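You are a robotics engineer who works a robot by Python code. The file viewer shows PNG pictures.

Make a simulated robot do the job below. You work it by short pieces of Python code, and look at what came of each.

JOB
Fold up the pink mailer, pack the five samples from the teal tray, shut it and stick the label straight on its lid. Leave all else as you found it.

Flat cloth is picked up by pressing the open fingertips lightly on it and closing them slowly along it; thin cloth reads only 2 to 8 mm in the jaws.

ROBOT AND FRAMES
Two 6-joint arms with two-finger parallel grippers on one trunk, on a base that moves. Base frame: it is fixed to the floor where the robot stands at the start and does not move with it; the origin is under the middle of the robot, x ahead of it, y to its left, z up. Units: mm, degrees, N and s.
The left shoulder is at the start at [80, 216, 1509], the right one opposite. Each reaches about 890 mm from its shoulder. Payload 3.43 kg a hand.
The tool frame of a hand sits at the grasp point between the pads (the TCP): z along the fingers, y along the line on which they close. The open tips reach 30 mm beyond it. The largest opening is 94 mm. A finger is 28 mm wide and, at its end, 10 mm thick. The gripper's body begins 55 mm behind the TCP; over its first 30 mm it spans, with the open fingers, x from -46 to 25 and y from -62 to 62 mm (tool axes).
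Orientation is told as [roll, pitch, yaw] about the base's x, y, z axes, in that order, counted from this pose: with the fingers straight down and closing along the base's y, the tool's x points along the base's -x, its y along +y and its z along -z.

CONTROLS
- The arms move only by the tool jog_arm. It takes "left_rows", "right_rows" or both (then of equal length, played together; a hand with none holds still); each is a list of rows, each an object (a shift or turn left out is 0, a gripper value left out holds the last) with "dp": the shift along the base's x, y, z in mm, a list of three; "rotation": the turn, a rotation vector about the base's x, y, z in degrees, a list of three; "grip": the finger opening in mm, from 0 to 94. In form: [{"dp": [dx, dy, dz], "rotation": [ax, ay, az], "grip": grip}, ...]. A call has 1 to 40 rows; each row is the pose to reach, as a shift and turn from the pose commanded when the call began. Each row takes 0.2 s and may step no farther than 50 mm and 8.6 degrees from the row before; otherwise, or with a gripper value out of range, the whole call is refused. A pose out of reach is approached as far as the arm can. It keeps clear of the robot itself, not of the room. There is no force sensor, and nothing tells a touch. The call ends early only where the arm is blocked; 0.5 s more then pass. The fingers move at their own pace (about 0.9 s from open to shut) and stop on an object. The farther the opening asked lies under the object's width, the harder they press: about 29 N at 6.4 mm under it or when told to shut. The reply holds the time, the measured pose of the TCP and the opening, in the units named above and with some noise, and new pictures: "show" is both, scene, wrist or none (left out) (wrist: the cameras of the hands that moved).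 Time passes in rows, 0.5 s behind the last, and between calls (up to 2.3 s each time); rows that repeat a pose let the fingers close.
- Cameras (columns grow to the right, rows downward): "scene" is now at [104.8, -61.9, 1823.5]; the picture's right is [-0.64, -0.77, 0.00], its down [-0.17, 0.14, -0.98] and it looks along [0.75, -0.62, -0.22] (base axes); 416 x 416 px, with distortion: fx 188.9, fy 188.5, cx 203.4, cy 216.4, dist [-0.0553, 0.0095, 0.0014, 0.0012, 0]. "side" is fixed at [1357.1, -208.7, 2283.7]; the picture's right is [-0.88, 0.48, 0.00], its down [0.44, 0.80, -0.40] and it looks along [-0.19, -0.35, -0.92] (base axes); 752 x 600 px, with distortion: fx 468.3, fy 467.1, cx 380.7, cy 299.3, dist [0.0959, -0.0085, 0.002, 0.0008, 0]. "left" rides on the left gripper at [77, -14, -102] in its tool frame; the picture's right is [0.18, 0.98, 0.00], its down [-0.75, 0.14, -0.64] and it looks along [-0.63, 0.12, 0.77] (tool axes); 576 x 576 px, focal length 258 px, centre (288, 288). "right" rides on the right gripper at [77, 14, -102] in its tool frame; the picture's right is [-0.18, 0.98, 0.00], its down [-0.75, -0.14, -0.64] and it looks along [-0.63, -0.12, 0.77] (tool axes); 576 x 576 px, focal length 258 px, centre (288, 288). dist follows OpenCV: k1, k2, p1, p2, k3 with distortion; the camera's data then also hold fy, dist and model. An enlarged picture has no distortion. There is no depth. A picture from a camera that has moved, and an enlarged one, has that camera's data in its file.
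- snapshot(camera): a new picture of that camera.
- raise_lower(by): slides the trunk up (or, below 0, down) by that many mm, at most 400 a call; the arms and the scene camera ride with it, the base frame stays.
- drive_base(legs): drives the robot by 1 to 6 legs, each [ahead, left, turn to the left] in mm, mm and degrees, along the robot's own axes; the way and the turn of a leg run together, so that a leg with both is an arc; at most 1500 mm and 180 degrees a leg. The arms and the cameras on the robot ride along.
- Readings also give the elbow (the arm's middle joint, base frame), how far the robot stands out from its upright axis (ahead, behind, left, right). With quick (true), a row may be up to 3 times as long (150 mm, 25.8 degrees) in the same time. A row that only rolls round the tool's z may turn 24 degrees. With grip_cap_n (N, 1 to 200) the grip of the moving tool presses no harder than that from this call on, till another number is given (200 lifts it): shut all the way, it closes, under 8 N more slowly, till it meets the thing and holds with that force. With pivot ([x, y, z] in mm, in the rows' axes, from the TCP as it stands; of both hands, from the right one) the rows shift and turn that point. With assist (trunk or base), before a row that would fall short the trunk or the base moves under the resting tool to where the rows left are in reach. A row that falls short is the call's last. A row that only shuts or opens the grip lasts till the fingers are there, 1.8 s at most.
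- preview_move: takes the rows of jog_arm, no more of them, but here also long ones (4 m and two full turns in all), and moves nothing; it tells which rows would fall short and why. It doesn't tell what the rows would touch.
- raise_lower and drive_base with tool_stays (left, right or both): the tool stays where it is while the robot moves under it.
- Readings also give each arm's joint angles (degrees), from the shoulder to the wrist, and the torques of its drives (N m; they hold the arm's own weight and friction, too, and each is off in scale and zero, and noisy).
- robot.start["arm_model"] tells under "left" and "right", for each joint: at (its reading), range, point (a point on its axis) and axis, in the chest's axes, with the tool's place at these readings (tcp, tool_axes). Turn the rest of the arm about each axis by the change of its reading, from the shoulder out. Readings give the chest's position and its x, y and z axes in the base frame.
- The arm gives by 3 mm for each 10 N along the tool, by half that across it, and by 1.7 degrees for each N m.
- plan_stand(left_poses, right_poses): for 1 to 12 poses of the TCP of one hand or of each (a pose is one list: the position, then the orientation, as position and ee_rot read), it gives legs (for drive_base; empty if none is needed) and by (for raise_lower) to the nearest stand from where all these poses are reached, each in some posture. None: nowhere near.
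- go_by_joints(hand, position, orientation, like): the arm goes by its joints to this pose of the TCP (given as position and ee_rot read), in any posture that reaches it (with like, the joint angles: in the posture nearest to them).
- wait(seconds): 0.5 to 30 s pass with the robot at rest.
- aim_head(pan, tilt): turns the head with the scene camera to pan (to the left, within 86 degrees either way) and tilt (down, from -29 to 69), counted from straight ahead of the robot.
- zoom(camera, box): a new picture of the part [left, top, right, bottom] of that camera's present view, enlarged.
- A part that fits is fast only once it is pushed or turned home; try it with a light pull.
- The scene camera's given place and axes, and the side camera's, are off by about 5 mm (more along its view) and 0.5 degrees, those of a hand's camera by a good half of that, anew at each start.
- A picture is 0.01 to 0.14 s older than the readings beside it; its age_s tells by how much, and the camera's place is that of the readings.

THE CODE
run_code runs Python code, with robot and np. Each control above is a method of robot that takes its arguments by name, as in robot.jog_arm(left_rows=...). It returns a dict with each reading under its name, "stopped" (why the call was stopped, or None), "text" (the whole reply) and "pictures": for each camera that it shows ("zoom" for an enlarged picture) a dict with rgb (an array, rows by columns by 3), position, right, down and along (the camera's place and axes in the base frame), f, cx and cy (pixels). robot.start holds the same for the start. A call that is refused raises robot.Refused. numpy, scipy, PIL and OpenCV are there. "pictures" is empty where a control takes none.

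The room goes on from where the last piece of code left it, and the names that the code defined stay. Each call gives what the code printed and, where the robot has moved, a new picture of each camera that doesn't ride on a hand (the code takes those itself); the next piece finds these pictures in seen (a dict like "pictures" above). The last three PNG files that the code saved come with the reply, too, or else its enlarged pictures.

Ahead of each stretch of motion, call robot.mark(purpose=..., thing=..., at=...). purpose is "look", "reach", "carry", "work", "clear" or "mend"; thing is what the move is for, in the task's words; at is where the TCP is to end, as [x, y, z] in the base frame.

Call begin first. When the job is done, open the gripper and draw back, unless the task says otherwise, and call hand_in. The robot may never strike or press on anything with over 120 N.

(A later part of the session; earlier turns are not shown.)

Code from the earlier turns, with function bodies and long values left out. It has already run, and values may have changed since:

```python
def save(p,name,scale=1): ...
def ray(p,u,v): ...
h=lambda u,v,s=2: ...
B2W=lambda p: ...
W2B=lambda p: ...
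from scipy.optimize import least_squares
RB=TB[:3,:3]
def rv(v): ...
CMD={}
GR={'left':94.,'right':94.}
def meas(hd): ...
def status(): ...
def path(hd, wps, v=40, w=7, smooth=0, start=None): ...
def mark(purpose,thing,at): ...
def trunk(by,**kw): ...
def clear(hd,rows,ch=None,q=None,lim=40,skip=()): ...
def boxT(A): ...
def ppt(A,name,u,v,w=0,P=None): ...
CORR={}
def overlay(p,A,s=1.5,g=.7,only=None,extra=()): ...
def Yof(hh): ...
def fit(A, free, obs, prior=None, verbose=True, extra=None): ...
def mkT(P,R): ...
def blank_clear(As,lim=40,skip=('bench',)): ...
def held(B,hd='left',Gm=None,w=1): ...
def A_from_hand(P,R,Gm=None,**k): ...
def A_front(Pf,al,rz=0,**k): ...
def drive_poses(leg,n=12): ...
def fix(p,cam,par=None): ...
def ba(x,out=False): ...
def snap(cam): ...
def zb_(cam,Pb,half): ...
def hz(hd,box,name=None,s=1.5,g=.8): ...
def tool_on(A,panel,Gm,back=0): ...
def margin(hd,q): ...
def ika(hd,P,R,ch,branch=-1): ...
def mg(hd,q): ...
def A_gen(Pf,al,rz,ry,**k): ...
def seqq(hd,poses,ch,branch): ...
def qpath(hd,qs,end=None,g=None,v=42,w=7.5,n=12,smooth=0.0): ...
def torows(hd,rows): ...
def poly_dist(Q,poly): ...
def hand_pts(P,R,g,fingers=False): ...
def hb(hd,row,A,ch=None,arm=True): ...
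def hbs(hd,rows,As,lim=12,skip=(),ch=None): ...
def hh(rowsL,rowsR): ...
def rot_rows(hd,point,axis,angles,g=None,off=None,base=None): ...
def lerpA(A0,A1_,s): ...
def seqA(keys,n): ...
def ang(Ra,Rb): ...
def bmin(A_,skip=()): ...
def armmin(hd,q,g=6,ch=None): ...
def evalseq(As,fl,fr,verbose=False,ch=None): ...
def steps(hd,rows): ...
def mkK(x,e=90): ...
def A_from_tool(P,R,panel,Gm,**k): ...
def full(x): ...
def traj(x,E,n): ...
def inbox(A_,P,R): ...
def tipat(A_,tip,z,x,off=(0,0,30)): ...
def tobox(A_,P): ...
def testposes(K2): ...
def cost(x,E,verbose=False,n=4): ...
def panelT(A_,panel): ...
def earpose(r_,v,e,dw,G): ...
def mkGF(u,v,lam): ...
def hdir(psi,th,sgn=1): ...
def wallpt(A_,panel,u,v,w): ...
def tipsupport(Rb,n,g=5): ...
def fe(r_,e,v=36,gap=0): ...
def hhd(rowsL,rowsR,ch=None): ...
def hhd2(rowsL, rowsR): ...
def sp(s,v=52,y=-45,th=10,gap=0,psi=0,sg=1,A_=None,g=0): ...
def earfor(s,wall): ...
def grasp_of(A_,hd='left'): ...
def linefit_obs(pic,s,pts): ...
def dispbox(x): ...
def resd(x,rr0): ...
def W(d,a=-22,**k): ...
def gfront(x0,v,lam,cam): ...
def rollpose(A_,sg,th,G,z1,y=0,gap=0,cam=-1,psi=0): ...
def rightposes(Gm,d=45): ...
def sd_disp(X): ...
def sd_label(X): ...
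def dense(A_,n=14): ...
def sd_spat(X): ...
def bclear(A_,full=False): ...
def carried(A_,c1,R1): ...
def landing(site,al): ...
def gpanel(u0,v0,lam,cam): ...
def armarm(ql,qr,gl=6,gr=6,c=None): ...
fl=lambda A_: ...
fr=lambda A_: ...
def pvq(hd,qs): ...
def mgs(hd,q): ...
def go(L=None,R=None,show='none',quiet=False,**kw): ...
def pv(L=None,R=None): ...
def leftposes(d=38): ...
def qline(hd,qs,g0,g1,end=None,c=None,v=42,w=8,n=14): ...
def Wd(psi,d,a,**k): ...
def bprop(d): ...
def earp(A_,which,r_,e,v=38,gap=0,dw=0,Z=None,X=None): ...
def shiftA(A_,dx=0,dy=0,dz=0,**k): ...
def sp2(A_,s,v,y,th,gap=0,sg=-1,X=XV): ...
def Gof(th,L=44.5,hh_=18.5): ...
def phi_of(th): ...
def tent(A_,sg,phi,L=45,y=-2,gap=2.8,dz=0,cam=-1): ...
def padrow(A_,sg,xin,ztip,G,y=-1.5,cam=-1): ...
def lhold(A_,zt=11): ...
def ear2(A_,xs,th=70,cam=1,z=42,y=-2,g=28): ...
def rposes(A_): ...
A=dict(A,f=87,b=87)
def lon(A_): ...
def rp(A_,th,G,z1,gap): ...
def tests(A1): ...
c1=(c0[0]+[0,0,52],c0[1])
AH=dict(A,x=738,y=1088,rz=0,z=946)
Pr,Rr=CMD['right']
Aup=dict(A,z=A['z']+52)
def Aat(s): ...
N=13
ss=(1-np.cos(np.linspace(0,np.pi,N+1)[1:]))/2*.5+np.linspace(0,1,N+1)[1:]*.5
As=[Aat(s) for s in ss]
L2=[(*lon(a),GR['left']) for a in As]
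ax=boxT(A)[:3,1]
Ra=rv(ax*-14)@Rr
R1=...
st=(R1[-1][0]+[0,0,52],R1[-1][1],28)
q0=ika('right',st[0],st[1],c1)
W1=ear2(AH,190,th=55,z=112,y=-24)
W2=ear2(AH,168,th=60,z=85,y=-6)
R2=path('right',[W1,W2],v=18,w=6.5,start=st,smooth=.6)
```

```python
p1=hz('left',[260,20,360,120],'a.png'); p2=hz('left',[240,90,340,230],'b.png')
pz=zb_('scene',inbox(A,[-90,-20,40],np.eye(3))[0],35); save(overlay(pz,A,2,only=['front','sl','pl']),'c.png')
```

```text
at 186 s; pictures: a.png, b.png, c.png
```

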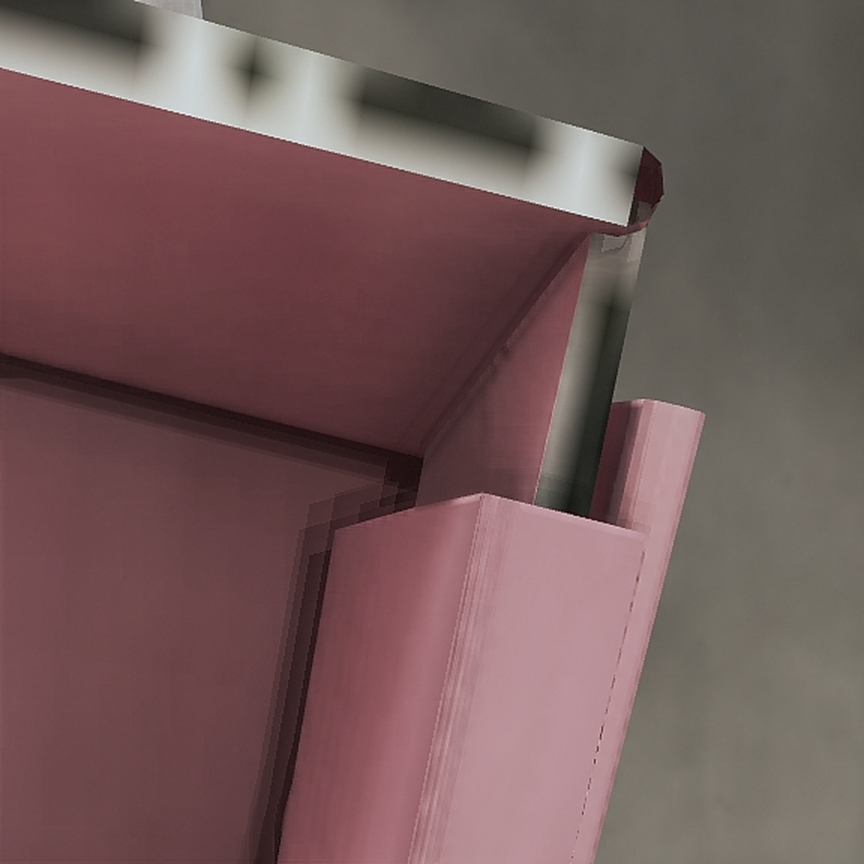

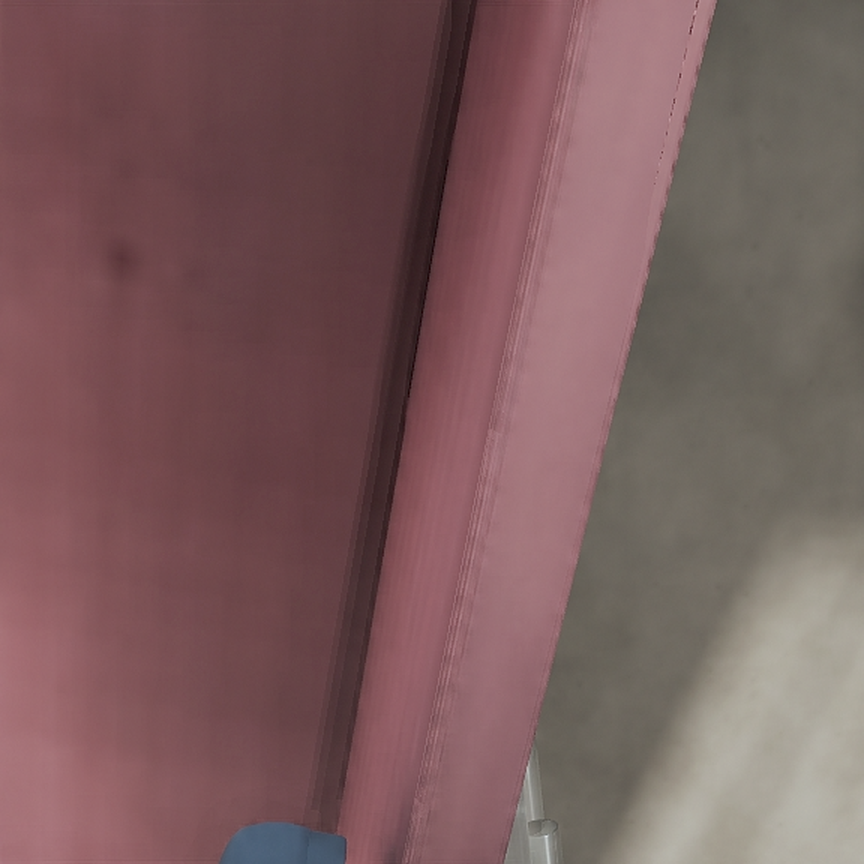

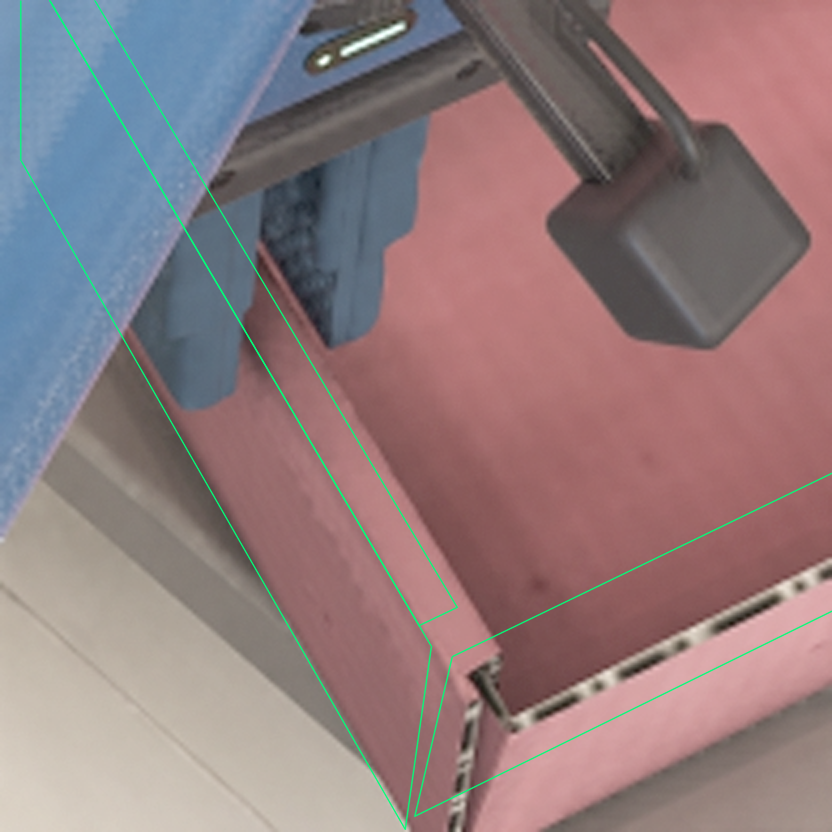

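```python
pl=snap('left'); pr=snap('right')
save(overlay(pl,A,1.5,only=['base','sl','front','back','pl']),'a.png'); save(overlay(pr,A,1.5,only=['base','front','back','lid']),'b.png')
pz=zb_('scene',inbox(A,[0,0,80],np.eye(3))[0],50*1.0); print(pz['f'])
pz=fix(robot.zoom(camera='scene',box=[180,170,290,280])['pictures']['zoom'],'scene'); save(overlay(pz,A,2,only=['base','front','back','lid','tuck','dl','dr']),'c.png')
```

```text
2625.5
at 186 s; pictures: a.png, b.png, c.png
```

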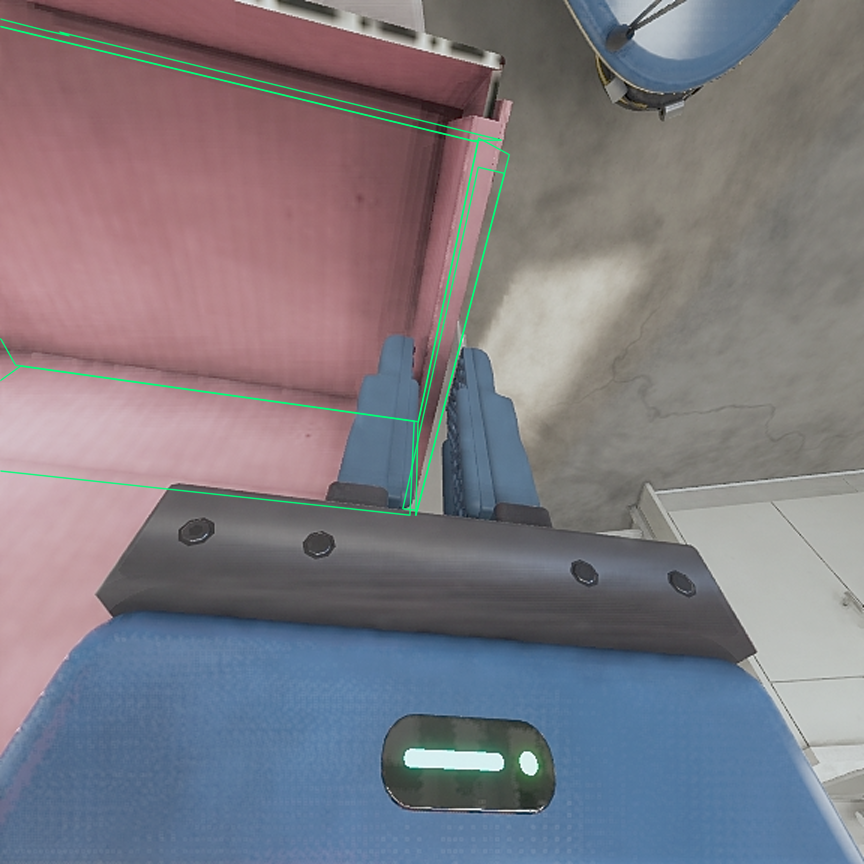

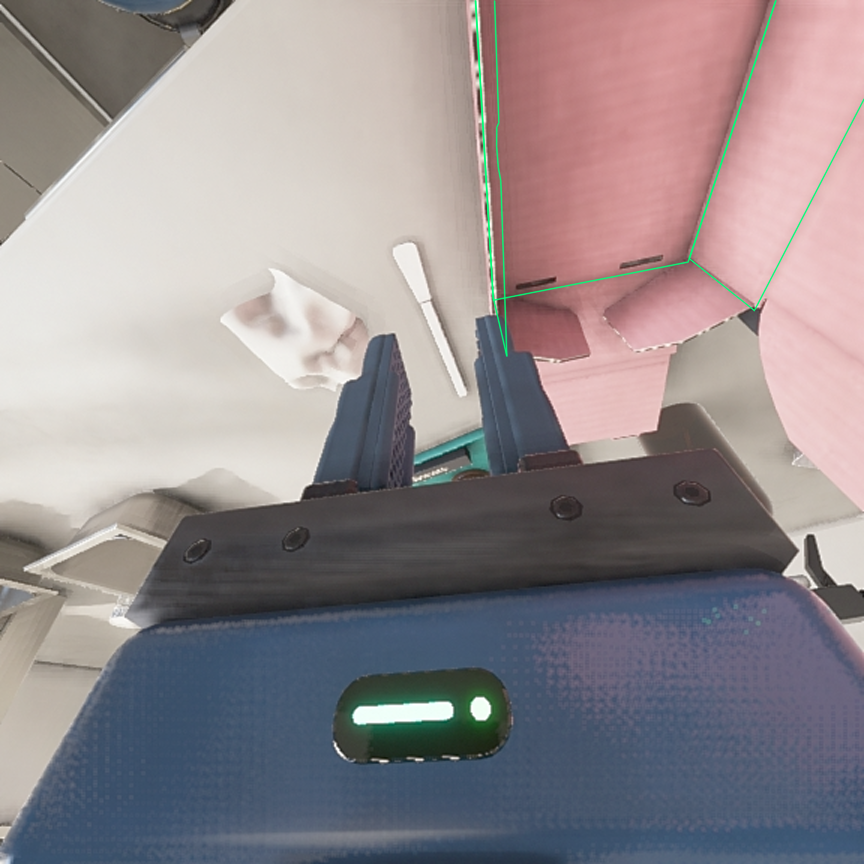

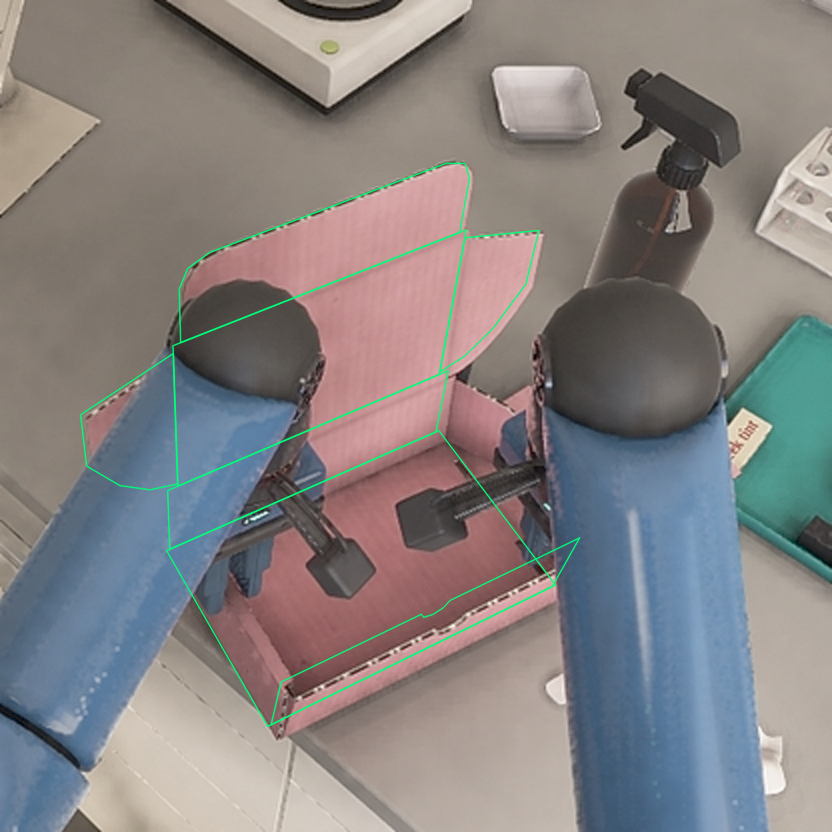

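```python
obs=[(pl,1.5,507,102,'sl',-73,73),(pl,1.5,499,60,'front',110,70.6),(pl,1.5,465,100,'base',-110,-71.2),
     (pz,2,281,737,'base',-113,-73),(pz,2,447,441,'base',109,70.5),(pz,2,292,699,'front',110,70.6),(pz,2,453,376,'back',110,70.6),
     (pz,2,541,232,'dr',-133+0,0) if False else (pz,2,541,232,'dr',-111.5,61.3),(pz,2,468,232,'lid',100,140),(pz,2,446,631,'front',0,60.1)]
A2=fit(A,['x','y','rz','f','b','lid'],obs)
print(tobox(A,[A2['x'],A2['y'],901]).round(1), tobox(A2,meas('left')[0]).round(1))
save(overlay(pl,A2,1.5,only=['base','sl','front','back','pl']),'a.png'); save(overlay(pr,A2,1.5,only=['base','front','back','lid','efr','ebr','sr','ir']),'b.png')
save(overlay(pz,A2,2,only=['base','front','back','lid','tuck','dl','dr']),'c.png')
```

```text
{'x': 720.2, 'y': 1151.6, 'rz': 71.0, 'f': 84.4, 'b': 83.5, 'lid': 1.7} res [1.  1.4 2.5 1.8 1.2 2.8 1.8 1.5 0.5 1.9]
[ 3.  -9.9  0. ] [-109.7    8.8   94.2]
at 186 s; pictures: a.png, b.png, c.png
```

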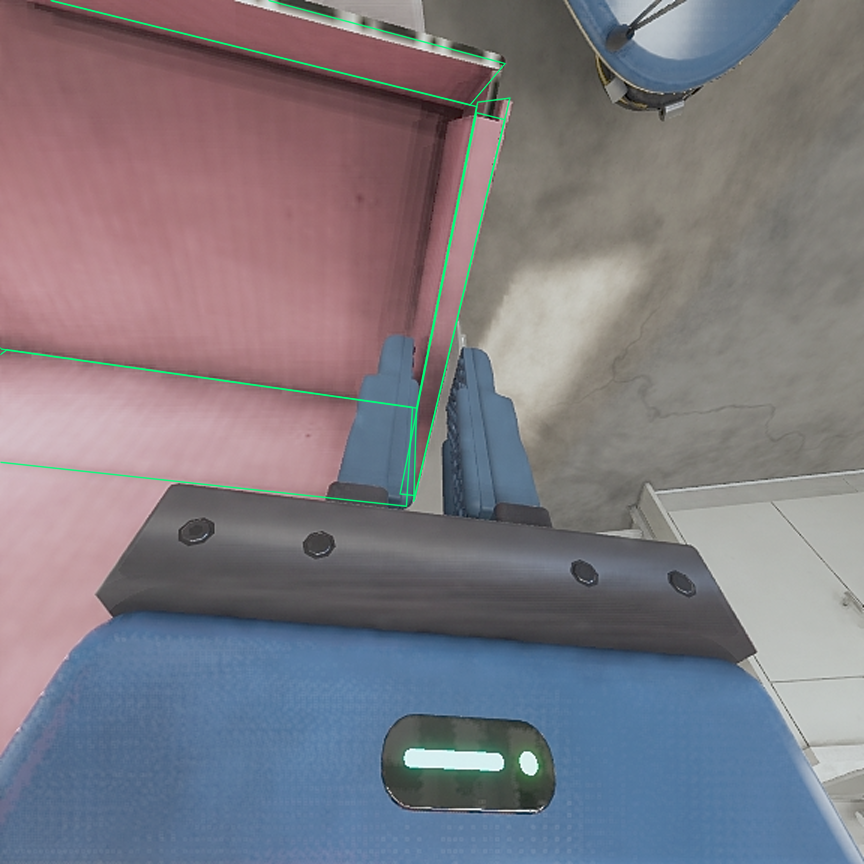

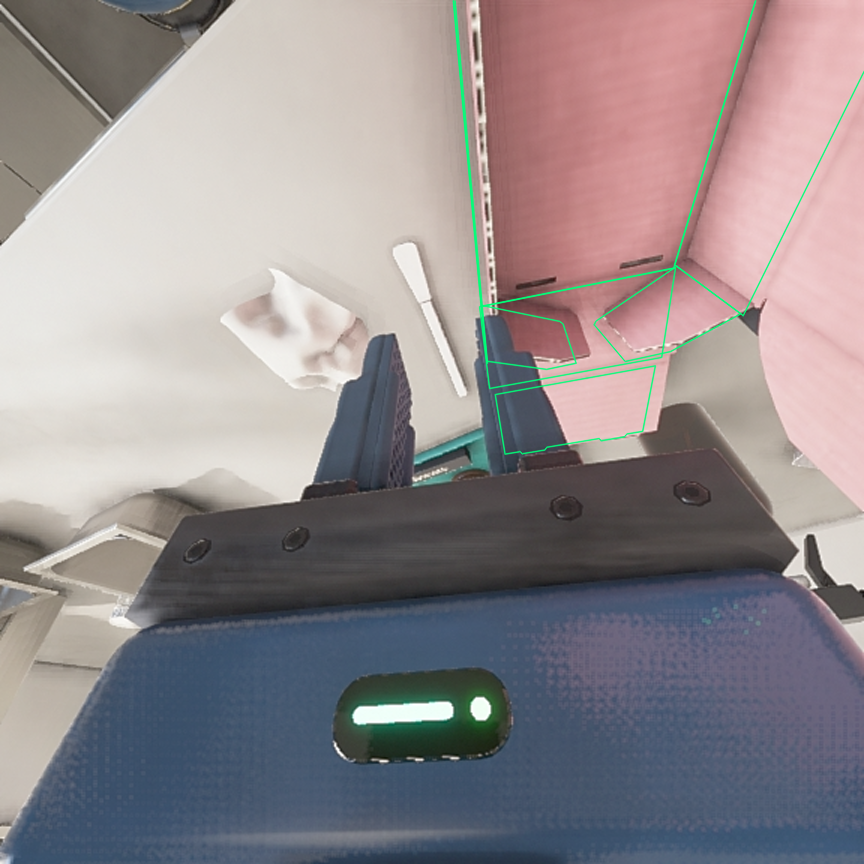

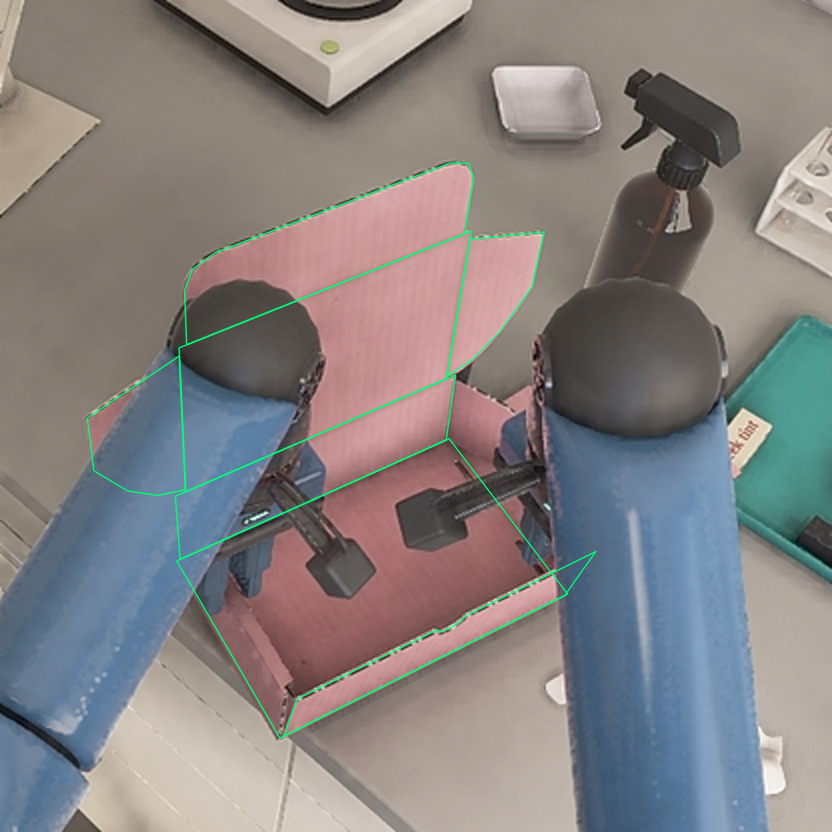

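```python
print(CORR)
def tool_ray(p,hd,u,v,s=1.5):
    o,d=ray(p,*h(u,v,s)); P,R=meas(hd); return R.T@(W2B(o)-P),R.T@(RB.T@d if np.allclose(W2B(d),RB.T@d) else d)
for u,v in [(196,531),(318,544),(584,572),(682,582),(520,762),(413,337),(463,348)]:
    o,d=tool_ray(pl,'left',u,v); print(o.round(1),[(o+d*(x-o[0])/d[0]).round(1) for x in(25,)],(o+d*(30-o[2])/d[2]).round(1))
```

```text
{'scene': array([-0.1,  0.4, -0.2,  1.6,  2.6,  1.3]), 'side': array([-0.2, -0. ,  0.1,  1.8, -2.9, -2.4]), 'left': array([-0.3, -0.2, -0. ,  1.5, -2.9,  2.9])}
[ 77.2 -14.3 -96.9] [array([ 25. , -39.3, -63.7])] [-122.  -109.7   30. ]
[ 77.2 -14.3 -96.9] [array([ 25. , -22. , -63.7])] [-122.  -44.   30.]
[ 77.2 -14.3 -96.9] [array([ 25. ,  20.1, -63.7])] [-121.9  116.9   30. ]
[ 77.2 -14.3 -96.9] [array([ 25. ,  37.5, -63.6])] [-121.5  182.9   30. ]
[ 77.2 -14.3 -96.9] [array([ 25. ,   5.1, -87.8])] [-648.9  254.7   30. ]
[ 77.2 -14.3 -96.9] [array([ 25. , -10.7,   7.7])] [ 13.9 -10.   30. ]
[ 77.2 -14.3 -96.9] [array([25. ,  4.2,  6.2])] [12.9  8.5 30. ]
at 186 s; pictures: none, as the robot has not moved
```

```python
Pm,Rm=meas('right')
pts=[((197,550),Pm+Rm@[25,-38.4,-63.7],.7),((295,538),Pm+Rm@[25,-21,-63.7],.7),((566,507),Pm+Rm@[25,21,-63.7],.7),((691,492),Pm+Rm@[25,38.4,-63.7],.7)]
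TB=boxT(A2); bp=lambda *p:(TB@[*p,1])[:3]
pts+=[((536,283),bp(106.7,-37.5,1.5),.5),((641,262),bp(106.7,37.5,1.5),.5),((688,259),bp(109,70.5,1.5),.5),((757,310),ppt(A2,'back',109,70.6),.5),((483,125),ppt(A2,'front',0,70.6),.3)]
def res(x):
    p=fix(pr,'right',x); o=[]
    for (u,v),X,w in pts:
        oo,d=ray(p,*h(u,v,1.5)); e=B2W(X)-oo; o+=list((e-d*(e@d))*w)
    return np.r_[o,x[:3]/.6,x[3:]/4]
s=least_squares(res,np.zeros(6)); print(s.x.round(2),np.linalg.norm(s.fun[:27].reshape(-1,3),axis=1).round(1))
CORR['right']=s.x.round(2); pr=snap('right')
save(overlay(pr,A2,1.5,only=['base','front','back','lid','efr','ebr','sr','ir']),'b.png')
for u,v in [(393,248),(416,243),(459,395),(466,393),(221,318),(271,267),(364,322),(296,387)]:
    oo,d=ray(pr,*h(u,v,1.5)); print(W2B(oo+d*(904-oo[2])/d[2]).round())
```

```text
[  -24.6    37.7    62.   -386.8 -1506.2 -1690.2] [ 90.6  49.2  92.2 130.6  86.2  42.9  22.6  40.3  73.1]
[164. -50. 904.]
[  47. -415.  904.]
[3381. 4290.  904.]
[2650. 3464.  904.]
[360. 657. 904.]
[367. 559. 904.]
[ 83. 181. 904.]
[174. 531. 904.]
at 186 s; pictures: b.png
```

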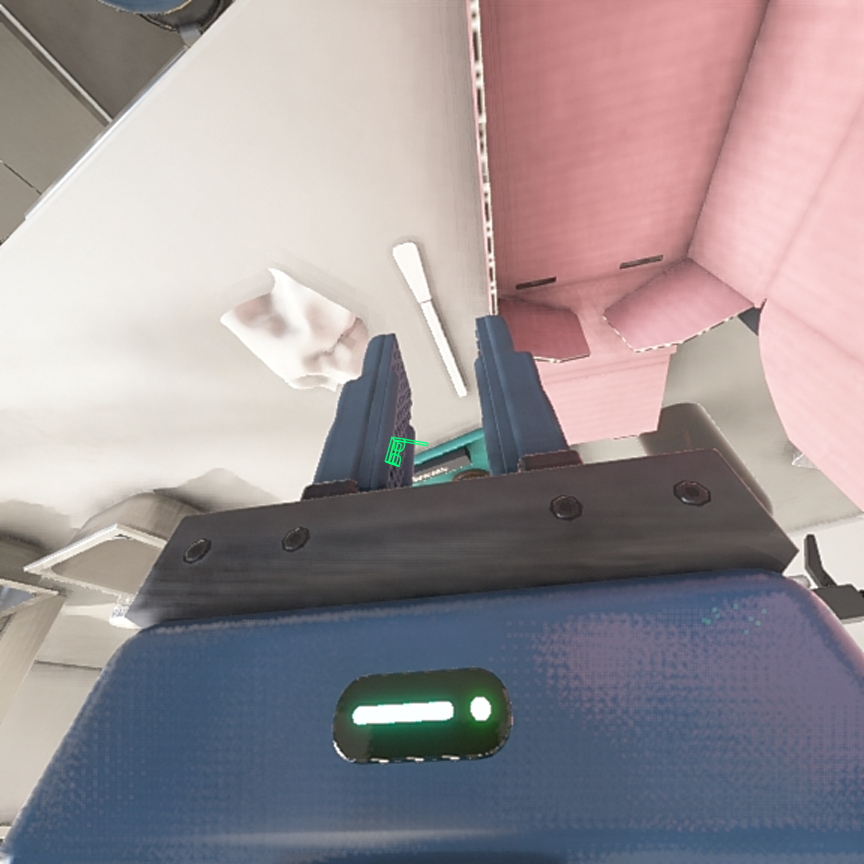

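```python
CORR.pop('right',None)
print(RB)
pr=snap('right'); print(W2B(pr['position']),meas('right')[0]); print(pts[0],pts[4])
print(res(np.zeros(6)).round(1))
```

```text
[[-0.8  0.6  0. ]
 [-0.6 -0.8  0. ]
 [ 0.   0.   1. ]]
[-1250.7  -453.6  1167.1] [-1330.7  -501.2  1079.1]
((197, 550), array([ 864.5, 1102.9, 1136. ]), 0.7) ((536, 283), array([ 790.4, 1240.3,  902.5]), 0.5)
[-1001.8   653.5  -525.9  -788.3   461.5  -650.1   168.9   537.1  -724.8
   395.8   837.4  -597.9  -260.4  1013.8  -603.3  -195.2  1048.6  -548.5
  -169.   1053.2  -528.9   -21.3   993.4  -510.7  -227.2   718.1  -161.3
     0.      0.      0.      0.      0.      0. ]
at 186 s; pictures: none, as the robot has not moved
```

```python
Tbx=TB.copy(); TB=np.eye(4); TB[:3,:3]=RB
print(meas('right')[0],meas('left')[0])
import types
def gl(f,seen):
    def co(c):
        n=set(c.co_names)
        for k in c.co_consts:
            if isinstance(k,types.CodeType): n|=co(k)
        return n
    return co(f.__code__)
G_=globals(); core=['save','gam','ray','onz','tri','proj','fix','snap','zb_','_zoomat','hz','pB','overlay','rv','ori','mkT','upd','meas','sync','status','chest_now','mark','trunk','leg_to','path','qline','go','_go','torows','pv','fkB','ikB','ika','_ika','mg','mgs','armarm','clear','hbs','hb','hand_pts','arm_pts','sdbox','bclear','sd_disp','sd_label','sd_spat','dense','polys','fit','rollpose','padrow','rpy2R','poly_dist','ortho']
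used=set(); todo=list(core); done=set()
while todo:
    n=todo.pop()
    if n in done or n not in G_: continue
    done.add(n); v=G_[n]
    if isinstance(v,types.FunctionType) and v.__globals__ is G_: todo+=list(gl(v,0))
    elif not isinstance(v,(types.ModuleType,type)) and not callable(v): used.add(n)
print(sorted(used))
```

```text
[ 837.1 1149.5 1079.1] [ 676.2 1050.8  995.2]
['AM', 'CD', 'CMD', 'CORR', 'GR', 'HW', 'HX', 'HY', 'IDX', 'LAST', 'NBODY', 'OBS', 'R0', 'RB', 'RD', 'T', 'TB', 'keys', 'r_', 'robot', 'x']
at 186 s; pictures: none, as the robot has not moved
```

```python
pr=snap('right'); Pm,Rm=meas('right'); bp=lambda *p:(Tbx@[*p,1])[:3]
pts=[((197,550),Pm+Rm@[25,-38.4,-63.7],.7),((295,538),Pm+Rm@[25,-21,-63.7],.7),((566,507),Pm+Rm@[25,21,-63.7],.7),((691,492),Pm+Rm@[25,38.4,-63.7],.7)]
pts+=[((536,283),bp(106.7,-37.5,1.5),.5),((641,262),bp(106.7,37.5,1.5),.5),((688,259),bp(109,70.5,1.5),.5),((757,310),ppt(A2,'back',109,70.6),.5),((483,125),ppt(A2,'front',0,70.6),.1)]
s=least_squares(res,np.zeros(6)); print(s.x.round(2),np.linalg.norm(s.fun[:27].reshape(-1,3),axis=1).round(1))
CORR['right']=s.x.round(2); pr=snap('right')
save(overlay(pr,A2,1.5,only=['base','front','back','lid','efr','ebr','sr','ir']),'b.png')
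for u,v in [(393,248),(416,243),(459,395),(466,393),(221,318),(271,267),(364,322),(296,387)]:
    oo,d=ray(pr,*h(u,v,1.5)); print(W2B(oo+d*(904-oo[2])/d[2]).round())
```

```text
[-0.3 -0.2 -0.3 -4.6  2.2  3.7] [0.2 0.1 0.2 0.3 0.5 0.6 0.6 0.9 1. ]
[ 865. 1164.  904.]
[ 851. 1169.  904.]
[ 888. 1309.  904.]
[ 881. 1311.  904.]
[1003. 1142.  904.]
[ 943. 1133.  904.]
[ 916. 1200.  904.]
[1006. 1222.  904.]
at 186 s; pictures: b.png
```

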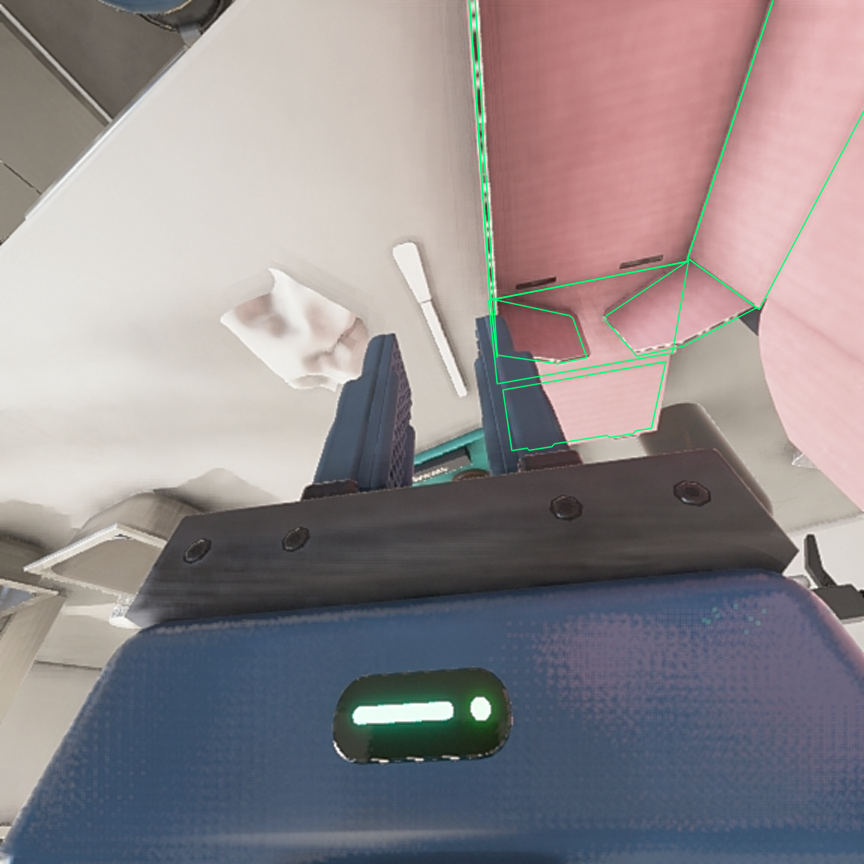

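```python
A=dict(A2); pw=lambda zt,g:(padrow(A,-1,109.4-6.5,zt,13,y=4)[0],padrow(A,-1,109.4-6.5,zt,13,y=4)[1],g)
rows=[pw(62,20),pw(50,20),pw(36,20),pw(30,20)]
mark('work','left inner wall of the pink mailer',pw(11,0)[0])
r=go(L=rows+[pw(30,0)]+[pw(z,0) for z in (26,22,18,14,10,10)],grip_cap_n=12)
pl=snap('left'); save(overlay(pl,A,1.5,only=['base','sl','front','back','pl']),'c.png'); p1=hz('left',[260,90,400,230],'a.png')
print(tobox(A,meas('left')[0]).round(1))
```

```text
t 188.8 chest [1018.8  634.4 1504.5] head 38.95
left P [ 679.7 1051.2  946.5] err [-1.1  1.8  5.5] rerr [-0.6  0.2  0.2] z [-0.0, -0.01, -1.0] x [0.95, -0.32, -0.0] gap 13.7 q [-25.0, 25.0, 0.0, 64.0, -0.0, -90.0, 58.0] tq [0.52, 6.49, 0.39, 1.84, 0.07, 0.4, 0.13]
right P [ 838.6 1147.5 1079.1] err [ 0.6  0.2 -0.9] rerr [-0.   0.6 -0. ] z [0.01, 0.17, -0.98] x [-0.32, -0.93, -0.17] gap 27.6 q [-8.0, 12.0, 0.0, 107.0, -8.0, -113.0, 62.0] tq [0.51, 14.61, 0.63, 9.54, -0.07, 0.14, 0.03]
[-108.1    5.7   45.5]
at 189 s; pictures: scene, side, c.png, a.png
```

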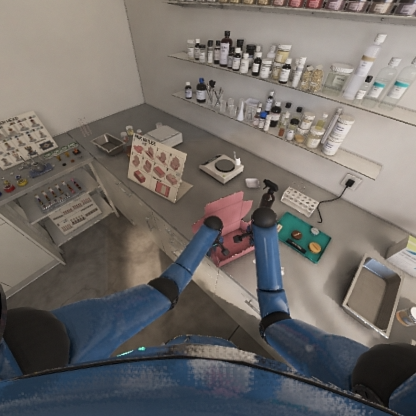

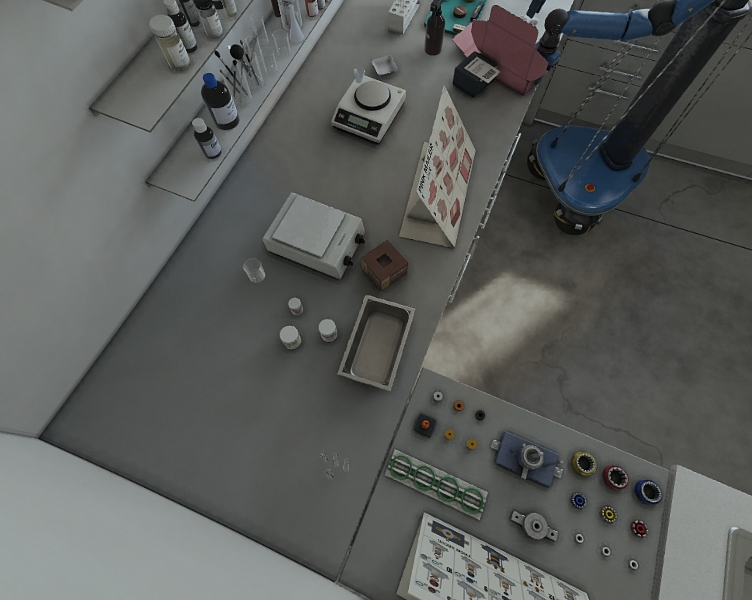

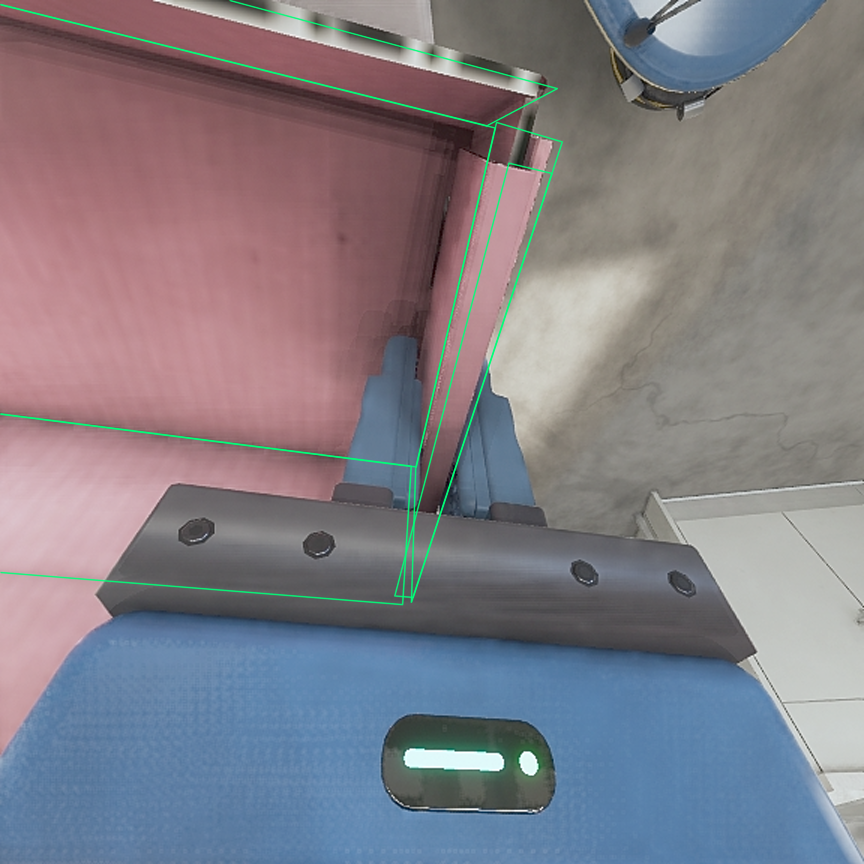

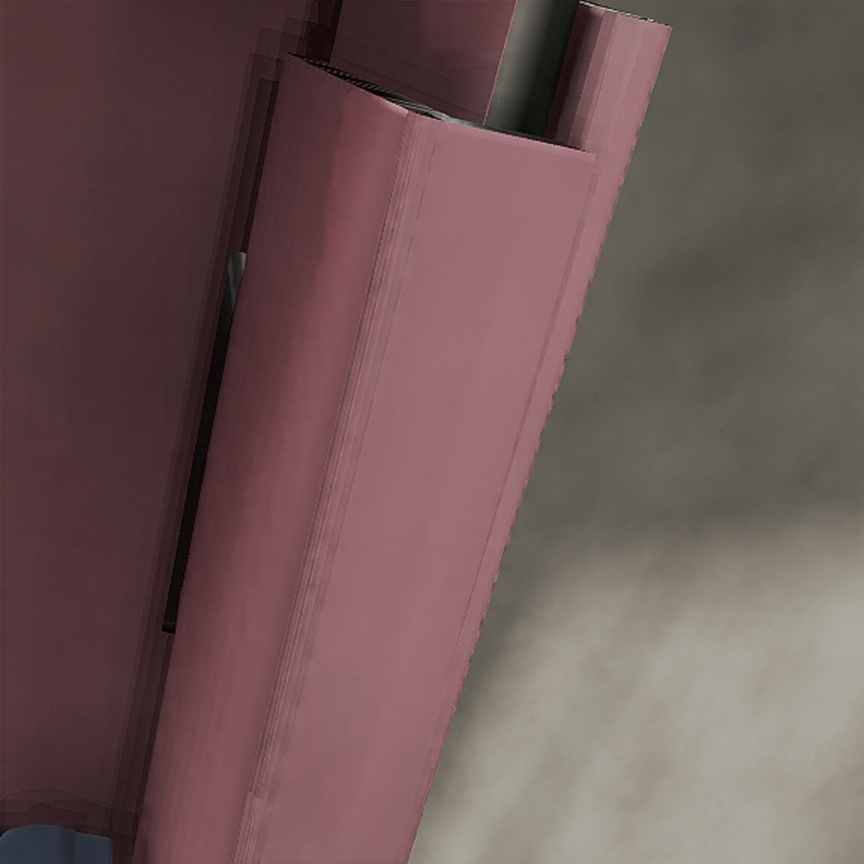

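```python
A=shiftA(A,1.1,0); GL=np.linalg.inv(boxT(A))@mkT(meas('left')[0],CMD['left'][1]); print(GL[:3,3].round(1))
AF=dict(A,x=733,y=1106,rz=0); AH=dict(A,x=738,y=1082,rz=0,z=941); Aup=dict(A,z=901+48)
print(bclear(AF,True),bclear(AH,True))
N=13; ss=(1-np.cos(np.linspace(0,np.pi,N+1)[1:]))/2*.5+np.linspace(0,1,N+1)[1:]*.5
As=[A,shiftA(A,0,-1,10),shiftA(A,0,-3,28),shiftA(A,0,-3,43)]+[Aat(s) for s in ss]
L2=[(*lon(a),0) for a in As]
print([bclear(a,True) for a in As[::2]])
W1=ear2(AH,190,th=55,z=112,y=-24); W2=ear2(AH,168,th=60,z=85,y=-6)
R2=path('right',[W1,W2],v=18,w=6.5,smooth=.6); R2=[(*CMD['right'],28)]*(len(L2)-len(R2))+R2
clear('right',R2); hbs('right',R2,As,lim=25); clear('left',L2)
if pv(L2,R2):
    mark('carry','pink mailer',L2[-1][0])
    go(L=L2[:1]*2,grip_cap_n=200,quiet=True)
    r=go(L=L2[1:],R=R2[1:]); A=dict(AH)
    pl=snap('left'); pr=snap('right'); save(overlay(pl,A,1.5,only=['base','sl','front','back','pl']),'a.png'); save(overlay(pr,A,1.5),'b.png')
    pz=zb_('scene',inbox(A,[60,0,80],np.eye(3))[0],220); save(overlay(pz,A,2),'c.png')
```

```text
[-109.2    5.7   45.5]
{'disp': (16, 'lid'), 'label': (-2, 'dl'), 'tissue': (-12, 'ir'), 'spat': (0, 'ebr')} {'label': (15, 'back'), 'tissue': (22, 'sr'), 'spat': (34, 'sr')}
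[{'disp': (6, 'dr'), 'label': (14, 'dr'), 'spat': (27, 'sr'), 'spray': (30, 'ir'), 'tray': (6, 'ir')}, {'disp': (12, 'back'), 'label': (20, 'back'), 'spat': (38, 'sr'), 'spray': (31, 'ir'), 'tray': (33, 'ir')}, {'disp': (19, 'back'), 'label': (25, 'back'), 'spray': (34, 'ir')}, {'disp': (35, 'back'), 'label': (36, 'back'), 'tissue': (37, 'sr')}, {'tissue': (24, 'sr')}, {'tissue': (21, 'sr')}, {'label': (39, 'ebl'), 'tissue': (23, 'sr'), 'spat': (39, 'base')}, {'label': (25, 'back'), 'tissue': (24, 'sr'), 'spat': (36, 'base')}, {'label': (15, 'back'), 'tissue': (22, 'sr'), 'spat': (34, 'sr')}]
right n 17 ikerr 0.0 jump 5 min [  -8.  -16.    0.  106.   -9. -114.   62.] max [ 21.  13.   0. 129.  33. -98. 120.] end [ 16. -13.   0. 124.  28. -98. 120.]
  clearances {}
   right to blank {}
left n 17 ikerr 0.0 jump 7 min [-25.  24.   0.  55.   0. -98. -18.] max [-21.  35.   0.  73.   0. -89.  57.] end [-21.  35.   0.  55.   0. -90. -18.]
  clearances {}
  preview: every row is in reach
t 193.3 chest [1016.9  638.3 1503.1] head 38.95
left P [ 627.8 1087.3  985.3] err [-1.  -0.4 -1.2] rerr [-0.3  1.2  0.7] z [-0.02, -0.01, -1.0] x [0.01, -1.0, 0.01] gap 13.0 q [-21.0, 34.0, 0.0, 56.0, -1.0, -91.0, -17.0] tq [0.48, 14.17, 0.22, 6.87, 0.0, 0.05, 0.17]
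right P [ 931.  1077.7 1046.4] err [ 0.5  1.7 -0.1] rerr [ 0.3  0.1 -0.5] z [-0.5, 0.01, -0.87] x [-0.87, 0.0, 0.5] gap 27.6 q [16.0, -13.0, 0.0, 125.0, 28.0, -98.0, 120.0] tq [0.55, 4.92, 0.73, 10.4, 0.58, 0.56, 0.01]
at 193 s; pictures: scene, side, a.png, b.png, c.png
```

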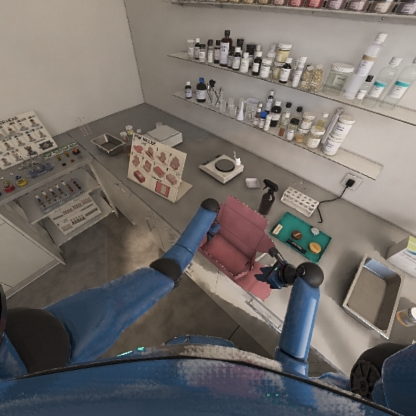

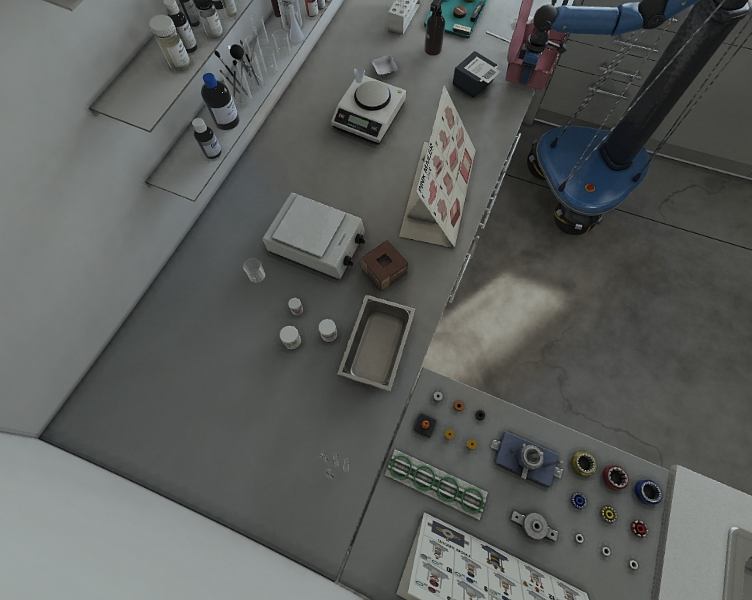

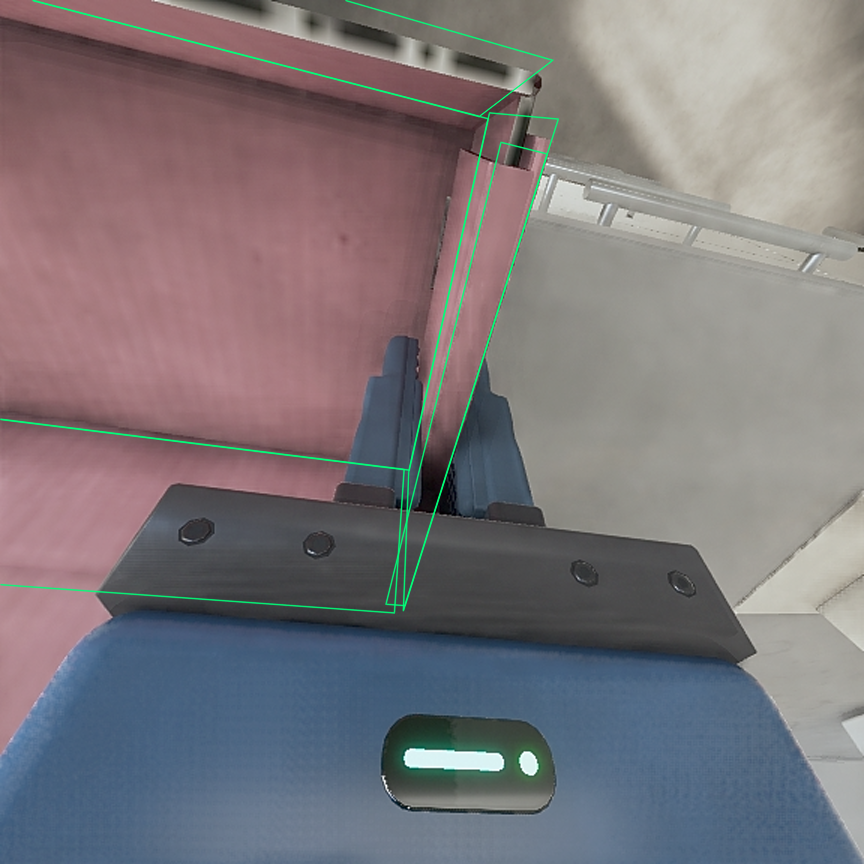

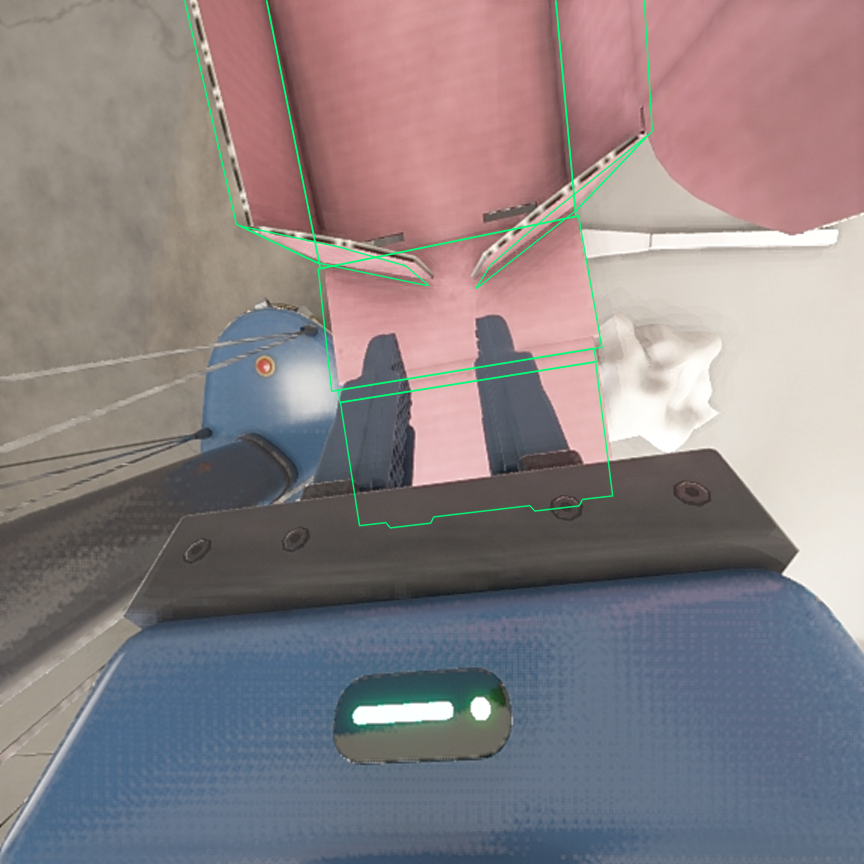

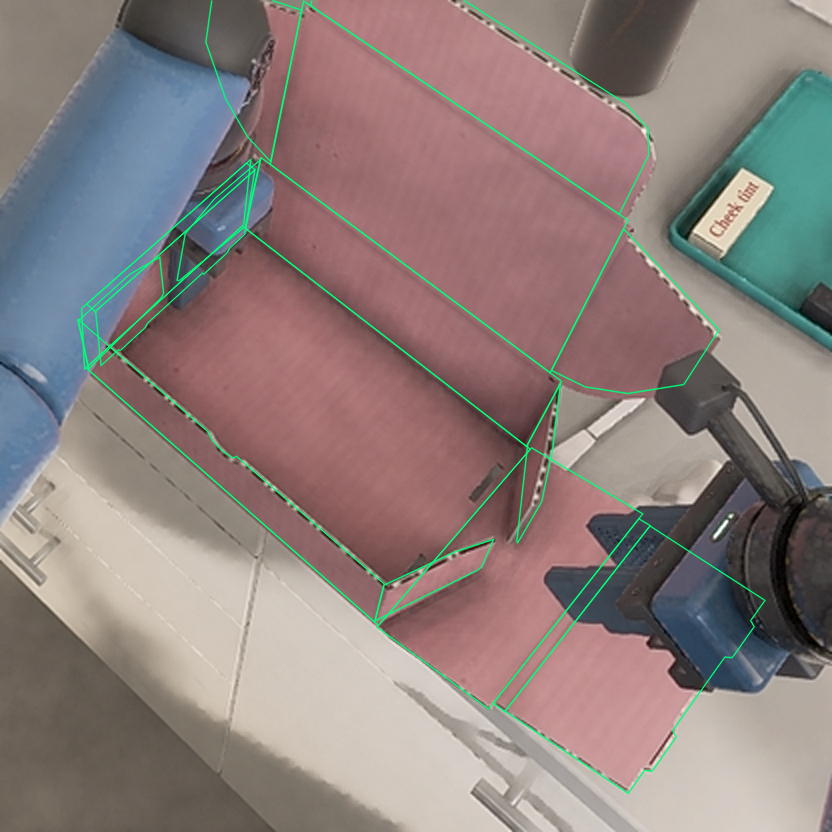

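```python
obs=[(pr,1.5,246,226,'front',-110,70.6),(pr,1.5,646,133,'back',110,70.6),(pr,1.5,510,213,'base',106.7,37.5),(pr,1.5,433,277,'efr',52.5,66.5),(pr,1.5,475,277,'ebr',-52.5,66.5),
     (pz,2,387,585,'front',-110,70.6),(pz,2,558,382,'back',110,70.6),(pz,2,486,483,'base',106.7,37.5),(pz,2,381,623,'base',112.6,-73),(pz,2,627,789,'ir',65.7,68.3),(pz,2,643,515,'sr',-73,72.2),
     (pl,1.5,543,138,'sl',-73,73),(pz,2,120,352,'front',104,70.6)]
A3=fit(A,['x','y','z','rz','ry','rx','f','b','efr','ebr','sr'],obs,prior={'rx':(0,1)})
print(tobox(A3,meas('left')[0]).round(1), tobox(A3,meas('right')[0]).round(1))
save(overlay(pr,A3,1.5),'b.png'); save(overlay(pz,A3,2),'c.png')
```

```text
{'x': 738.2, 'y': 1084.3, 'z': 936.9, 'rz': 0.2, 'ry': -0.0, 'rx': 0.3, 'f': 85.2, 'b': 86.7, 'efr': 67.6, 'ebr': 64.0, 'sr': 14.7} res [ 1.4  1.2  3.7  8.7  6.3  1.1  1.8  1.8  2.1  1.6  1.3  1.  22.7]
[-110.4    3.6   48.4] [192.8  -6.7 109.5]
at 193 s; pictures: b.png, c.png
```

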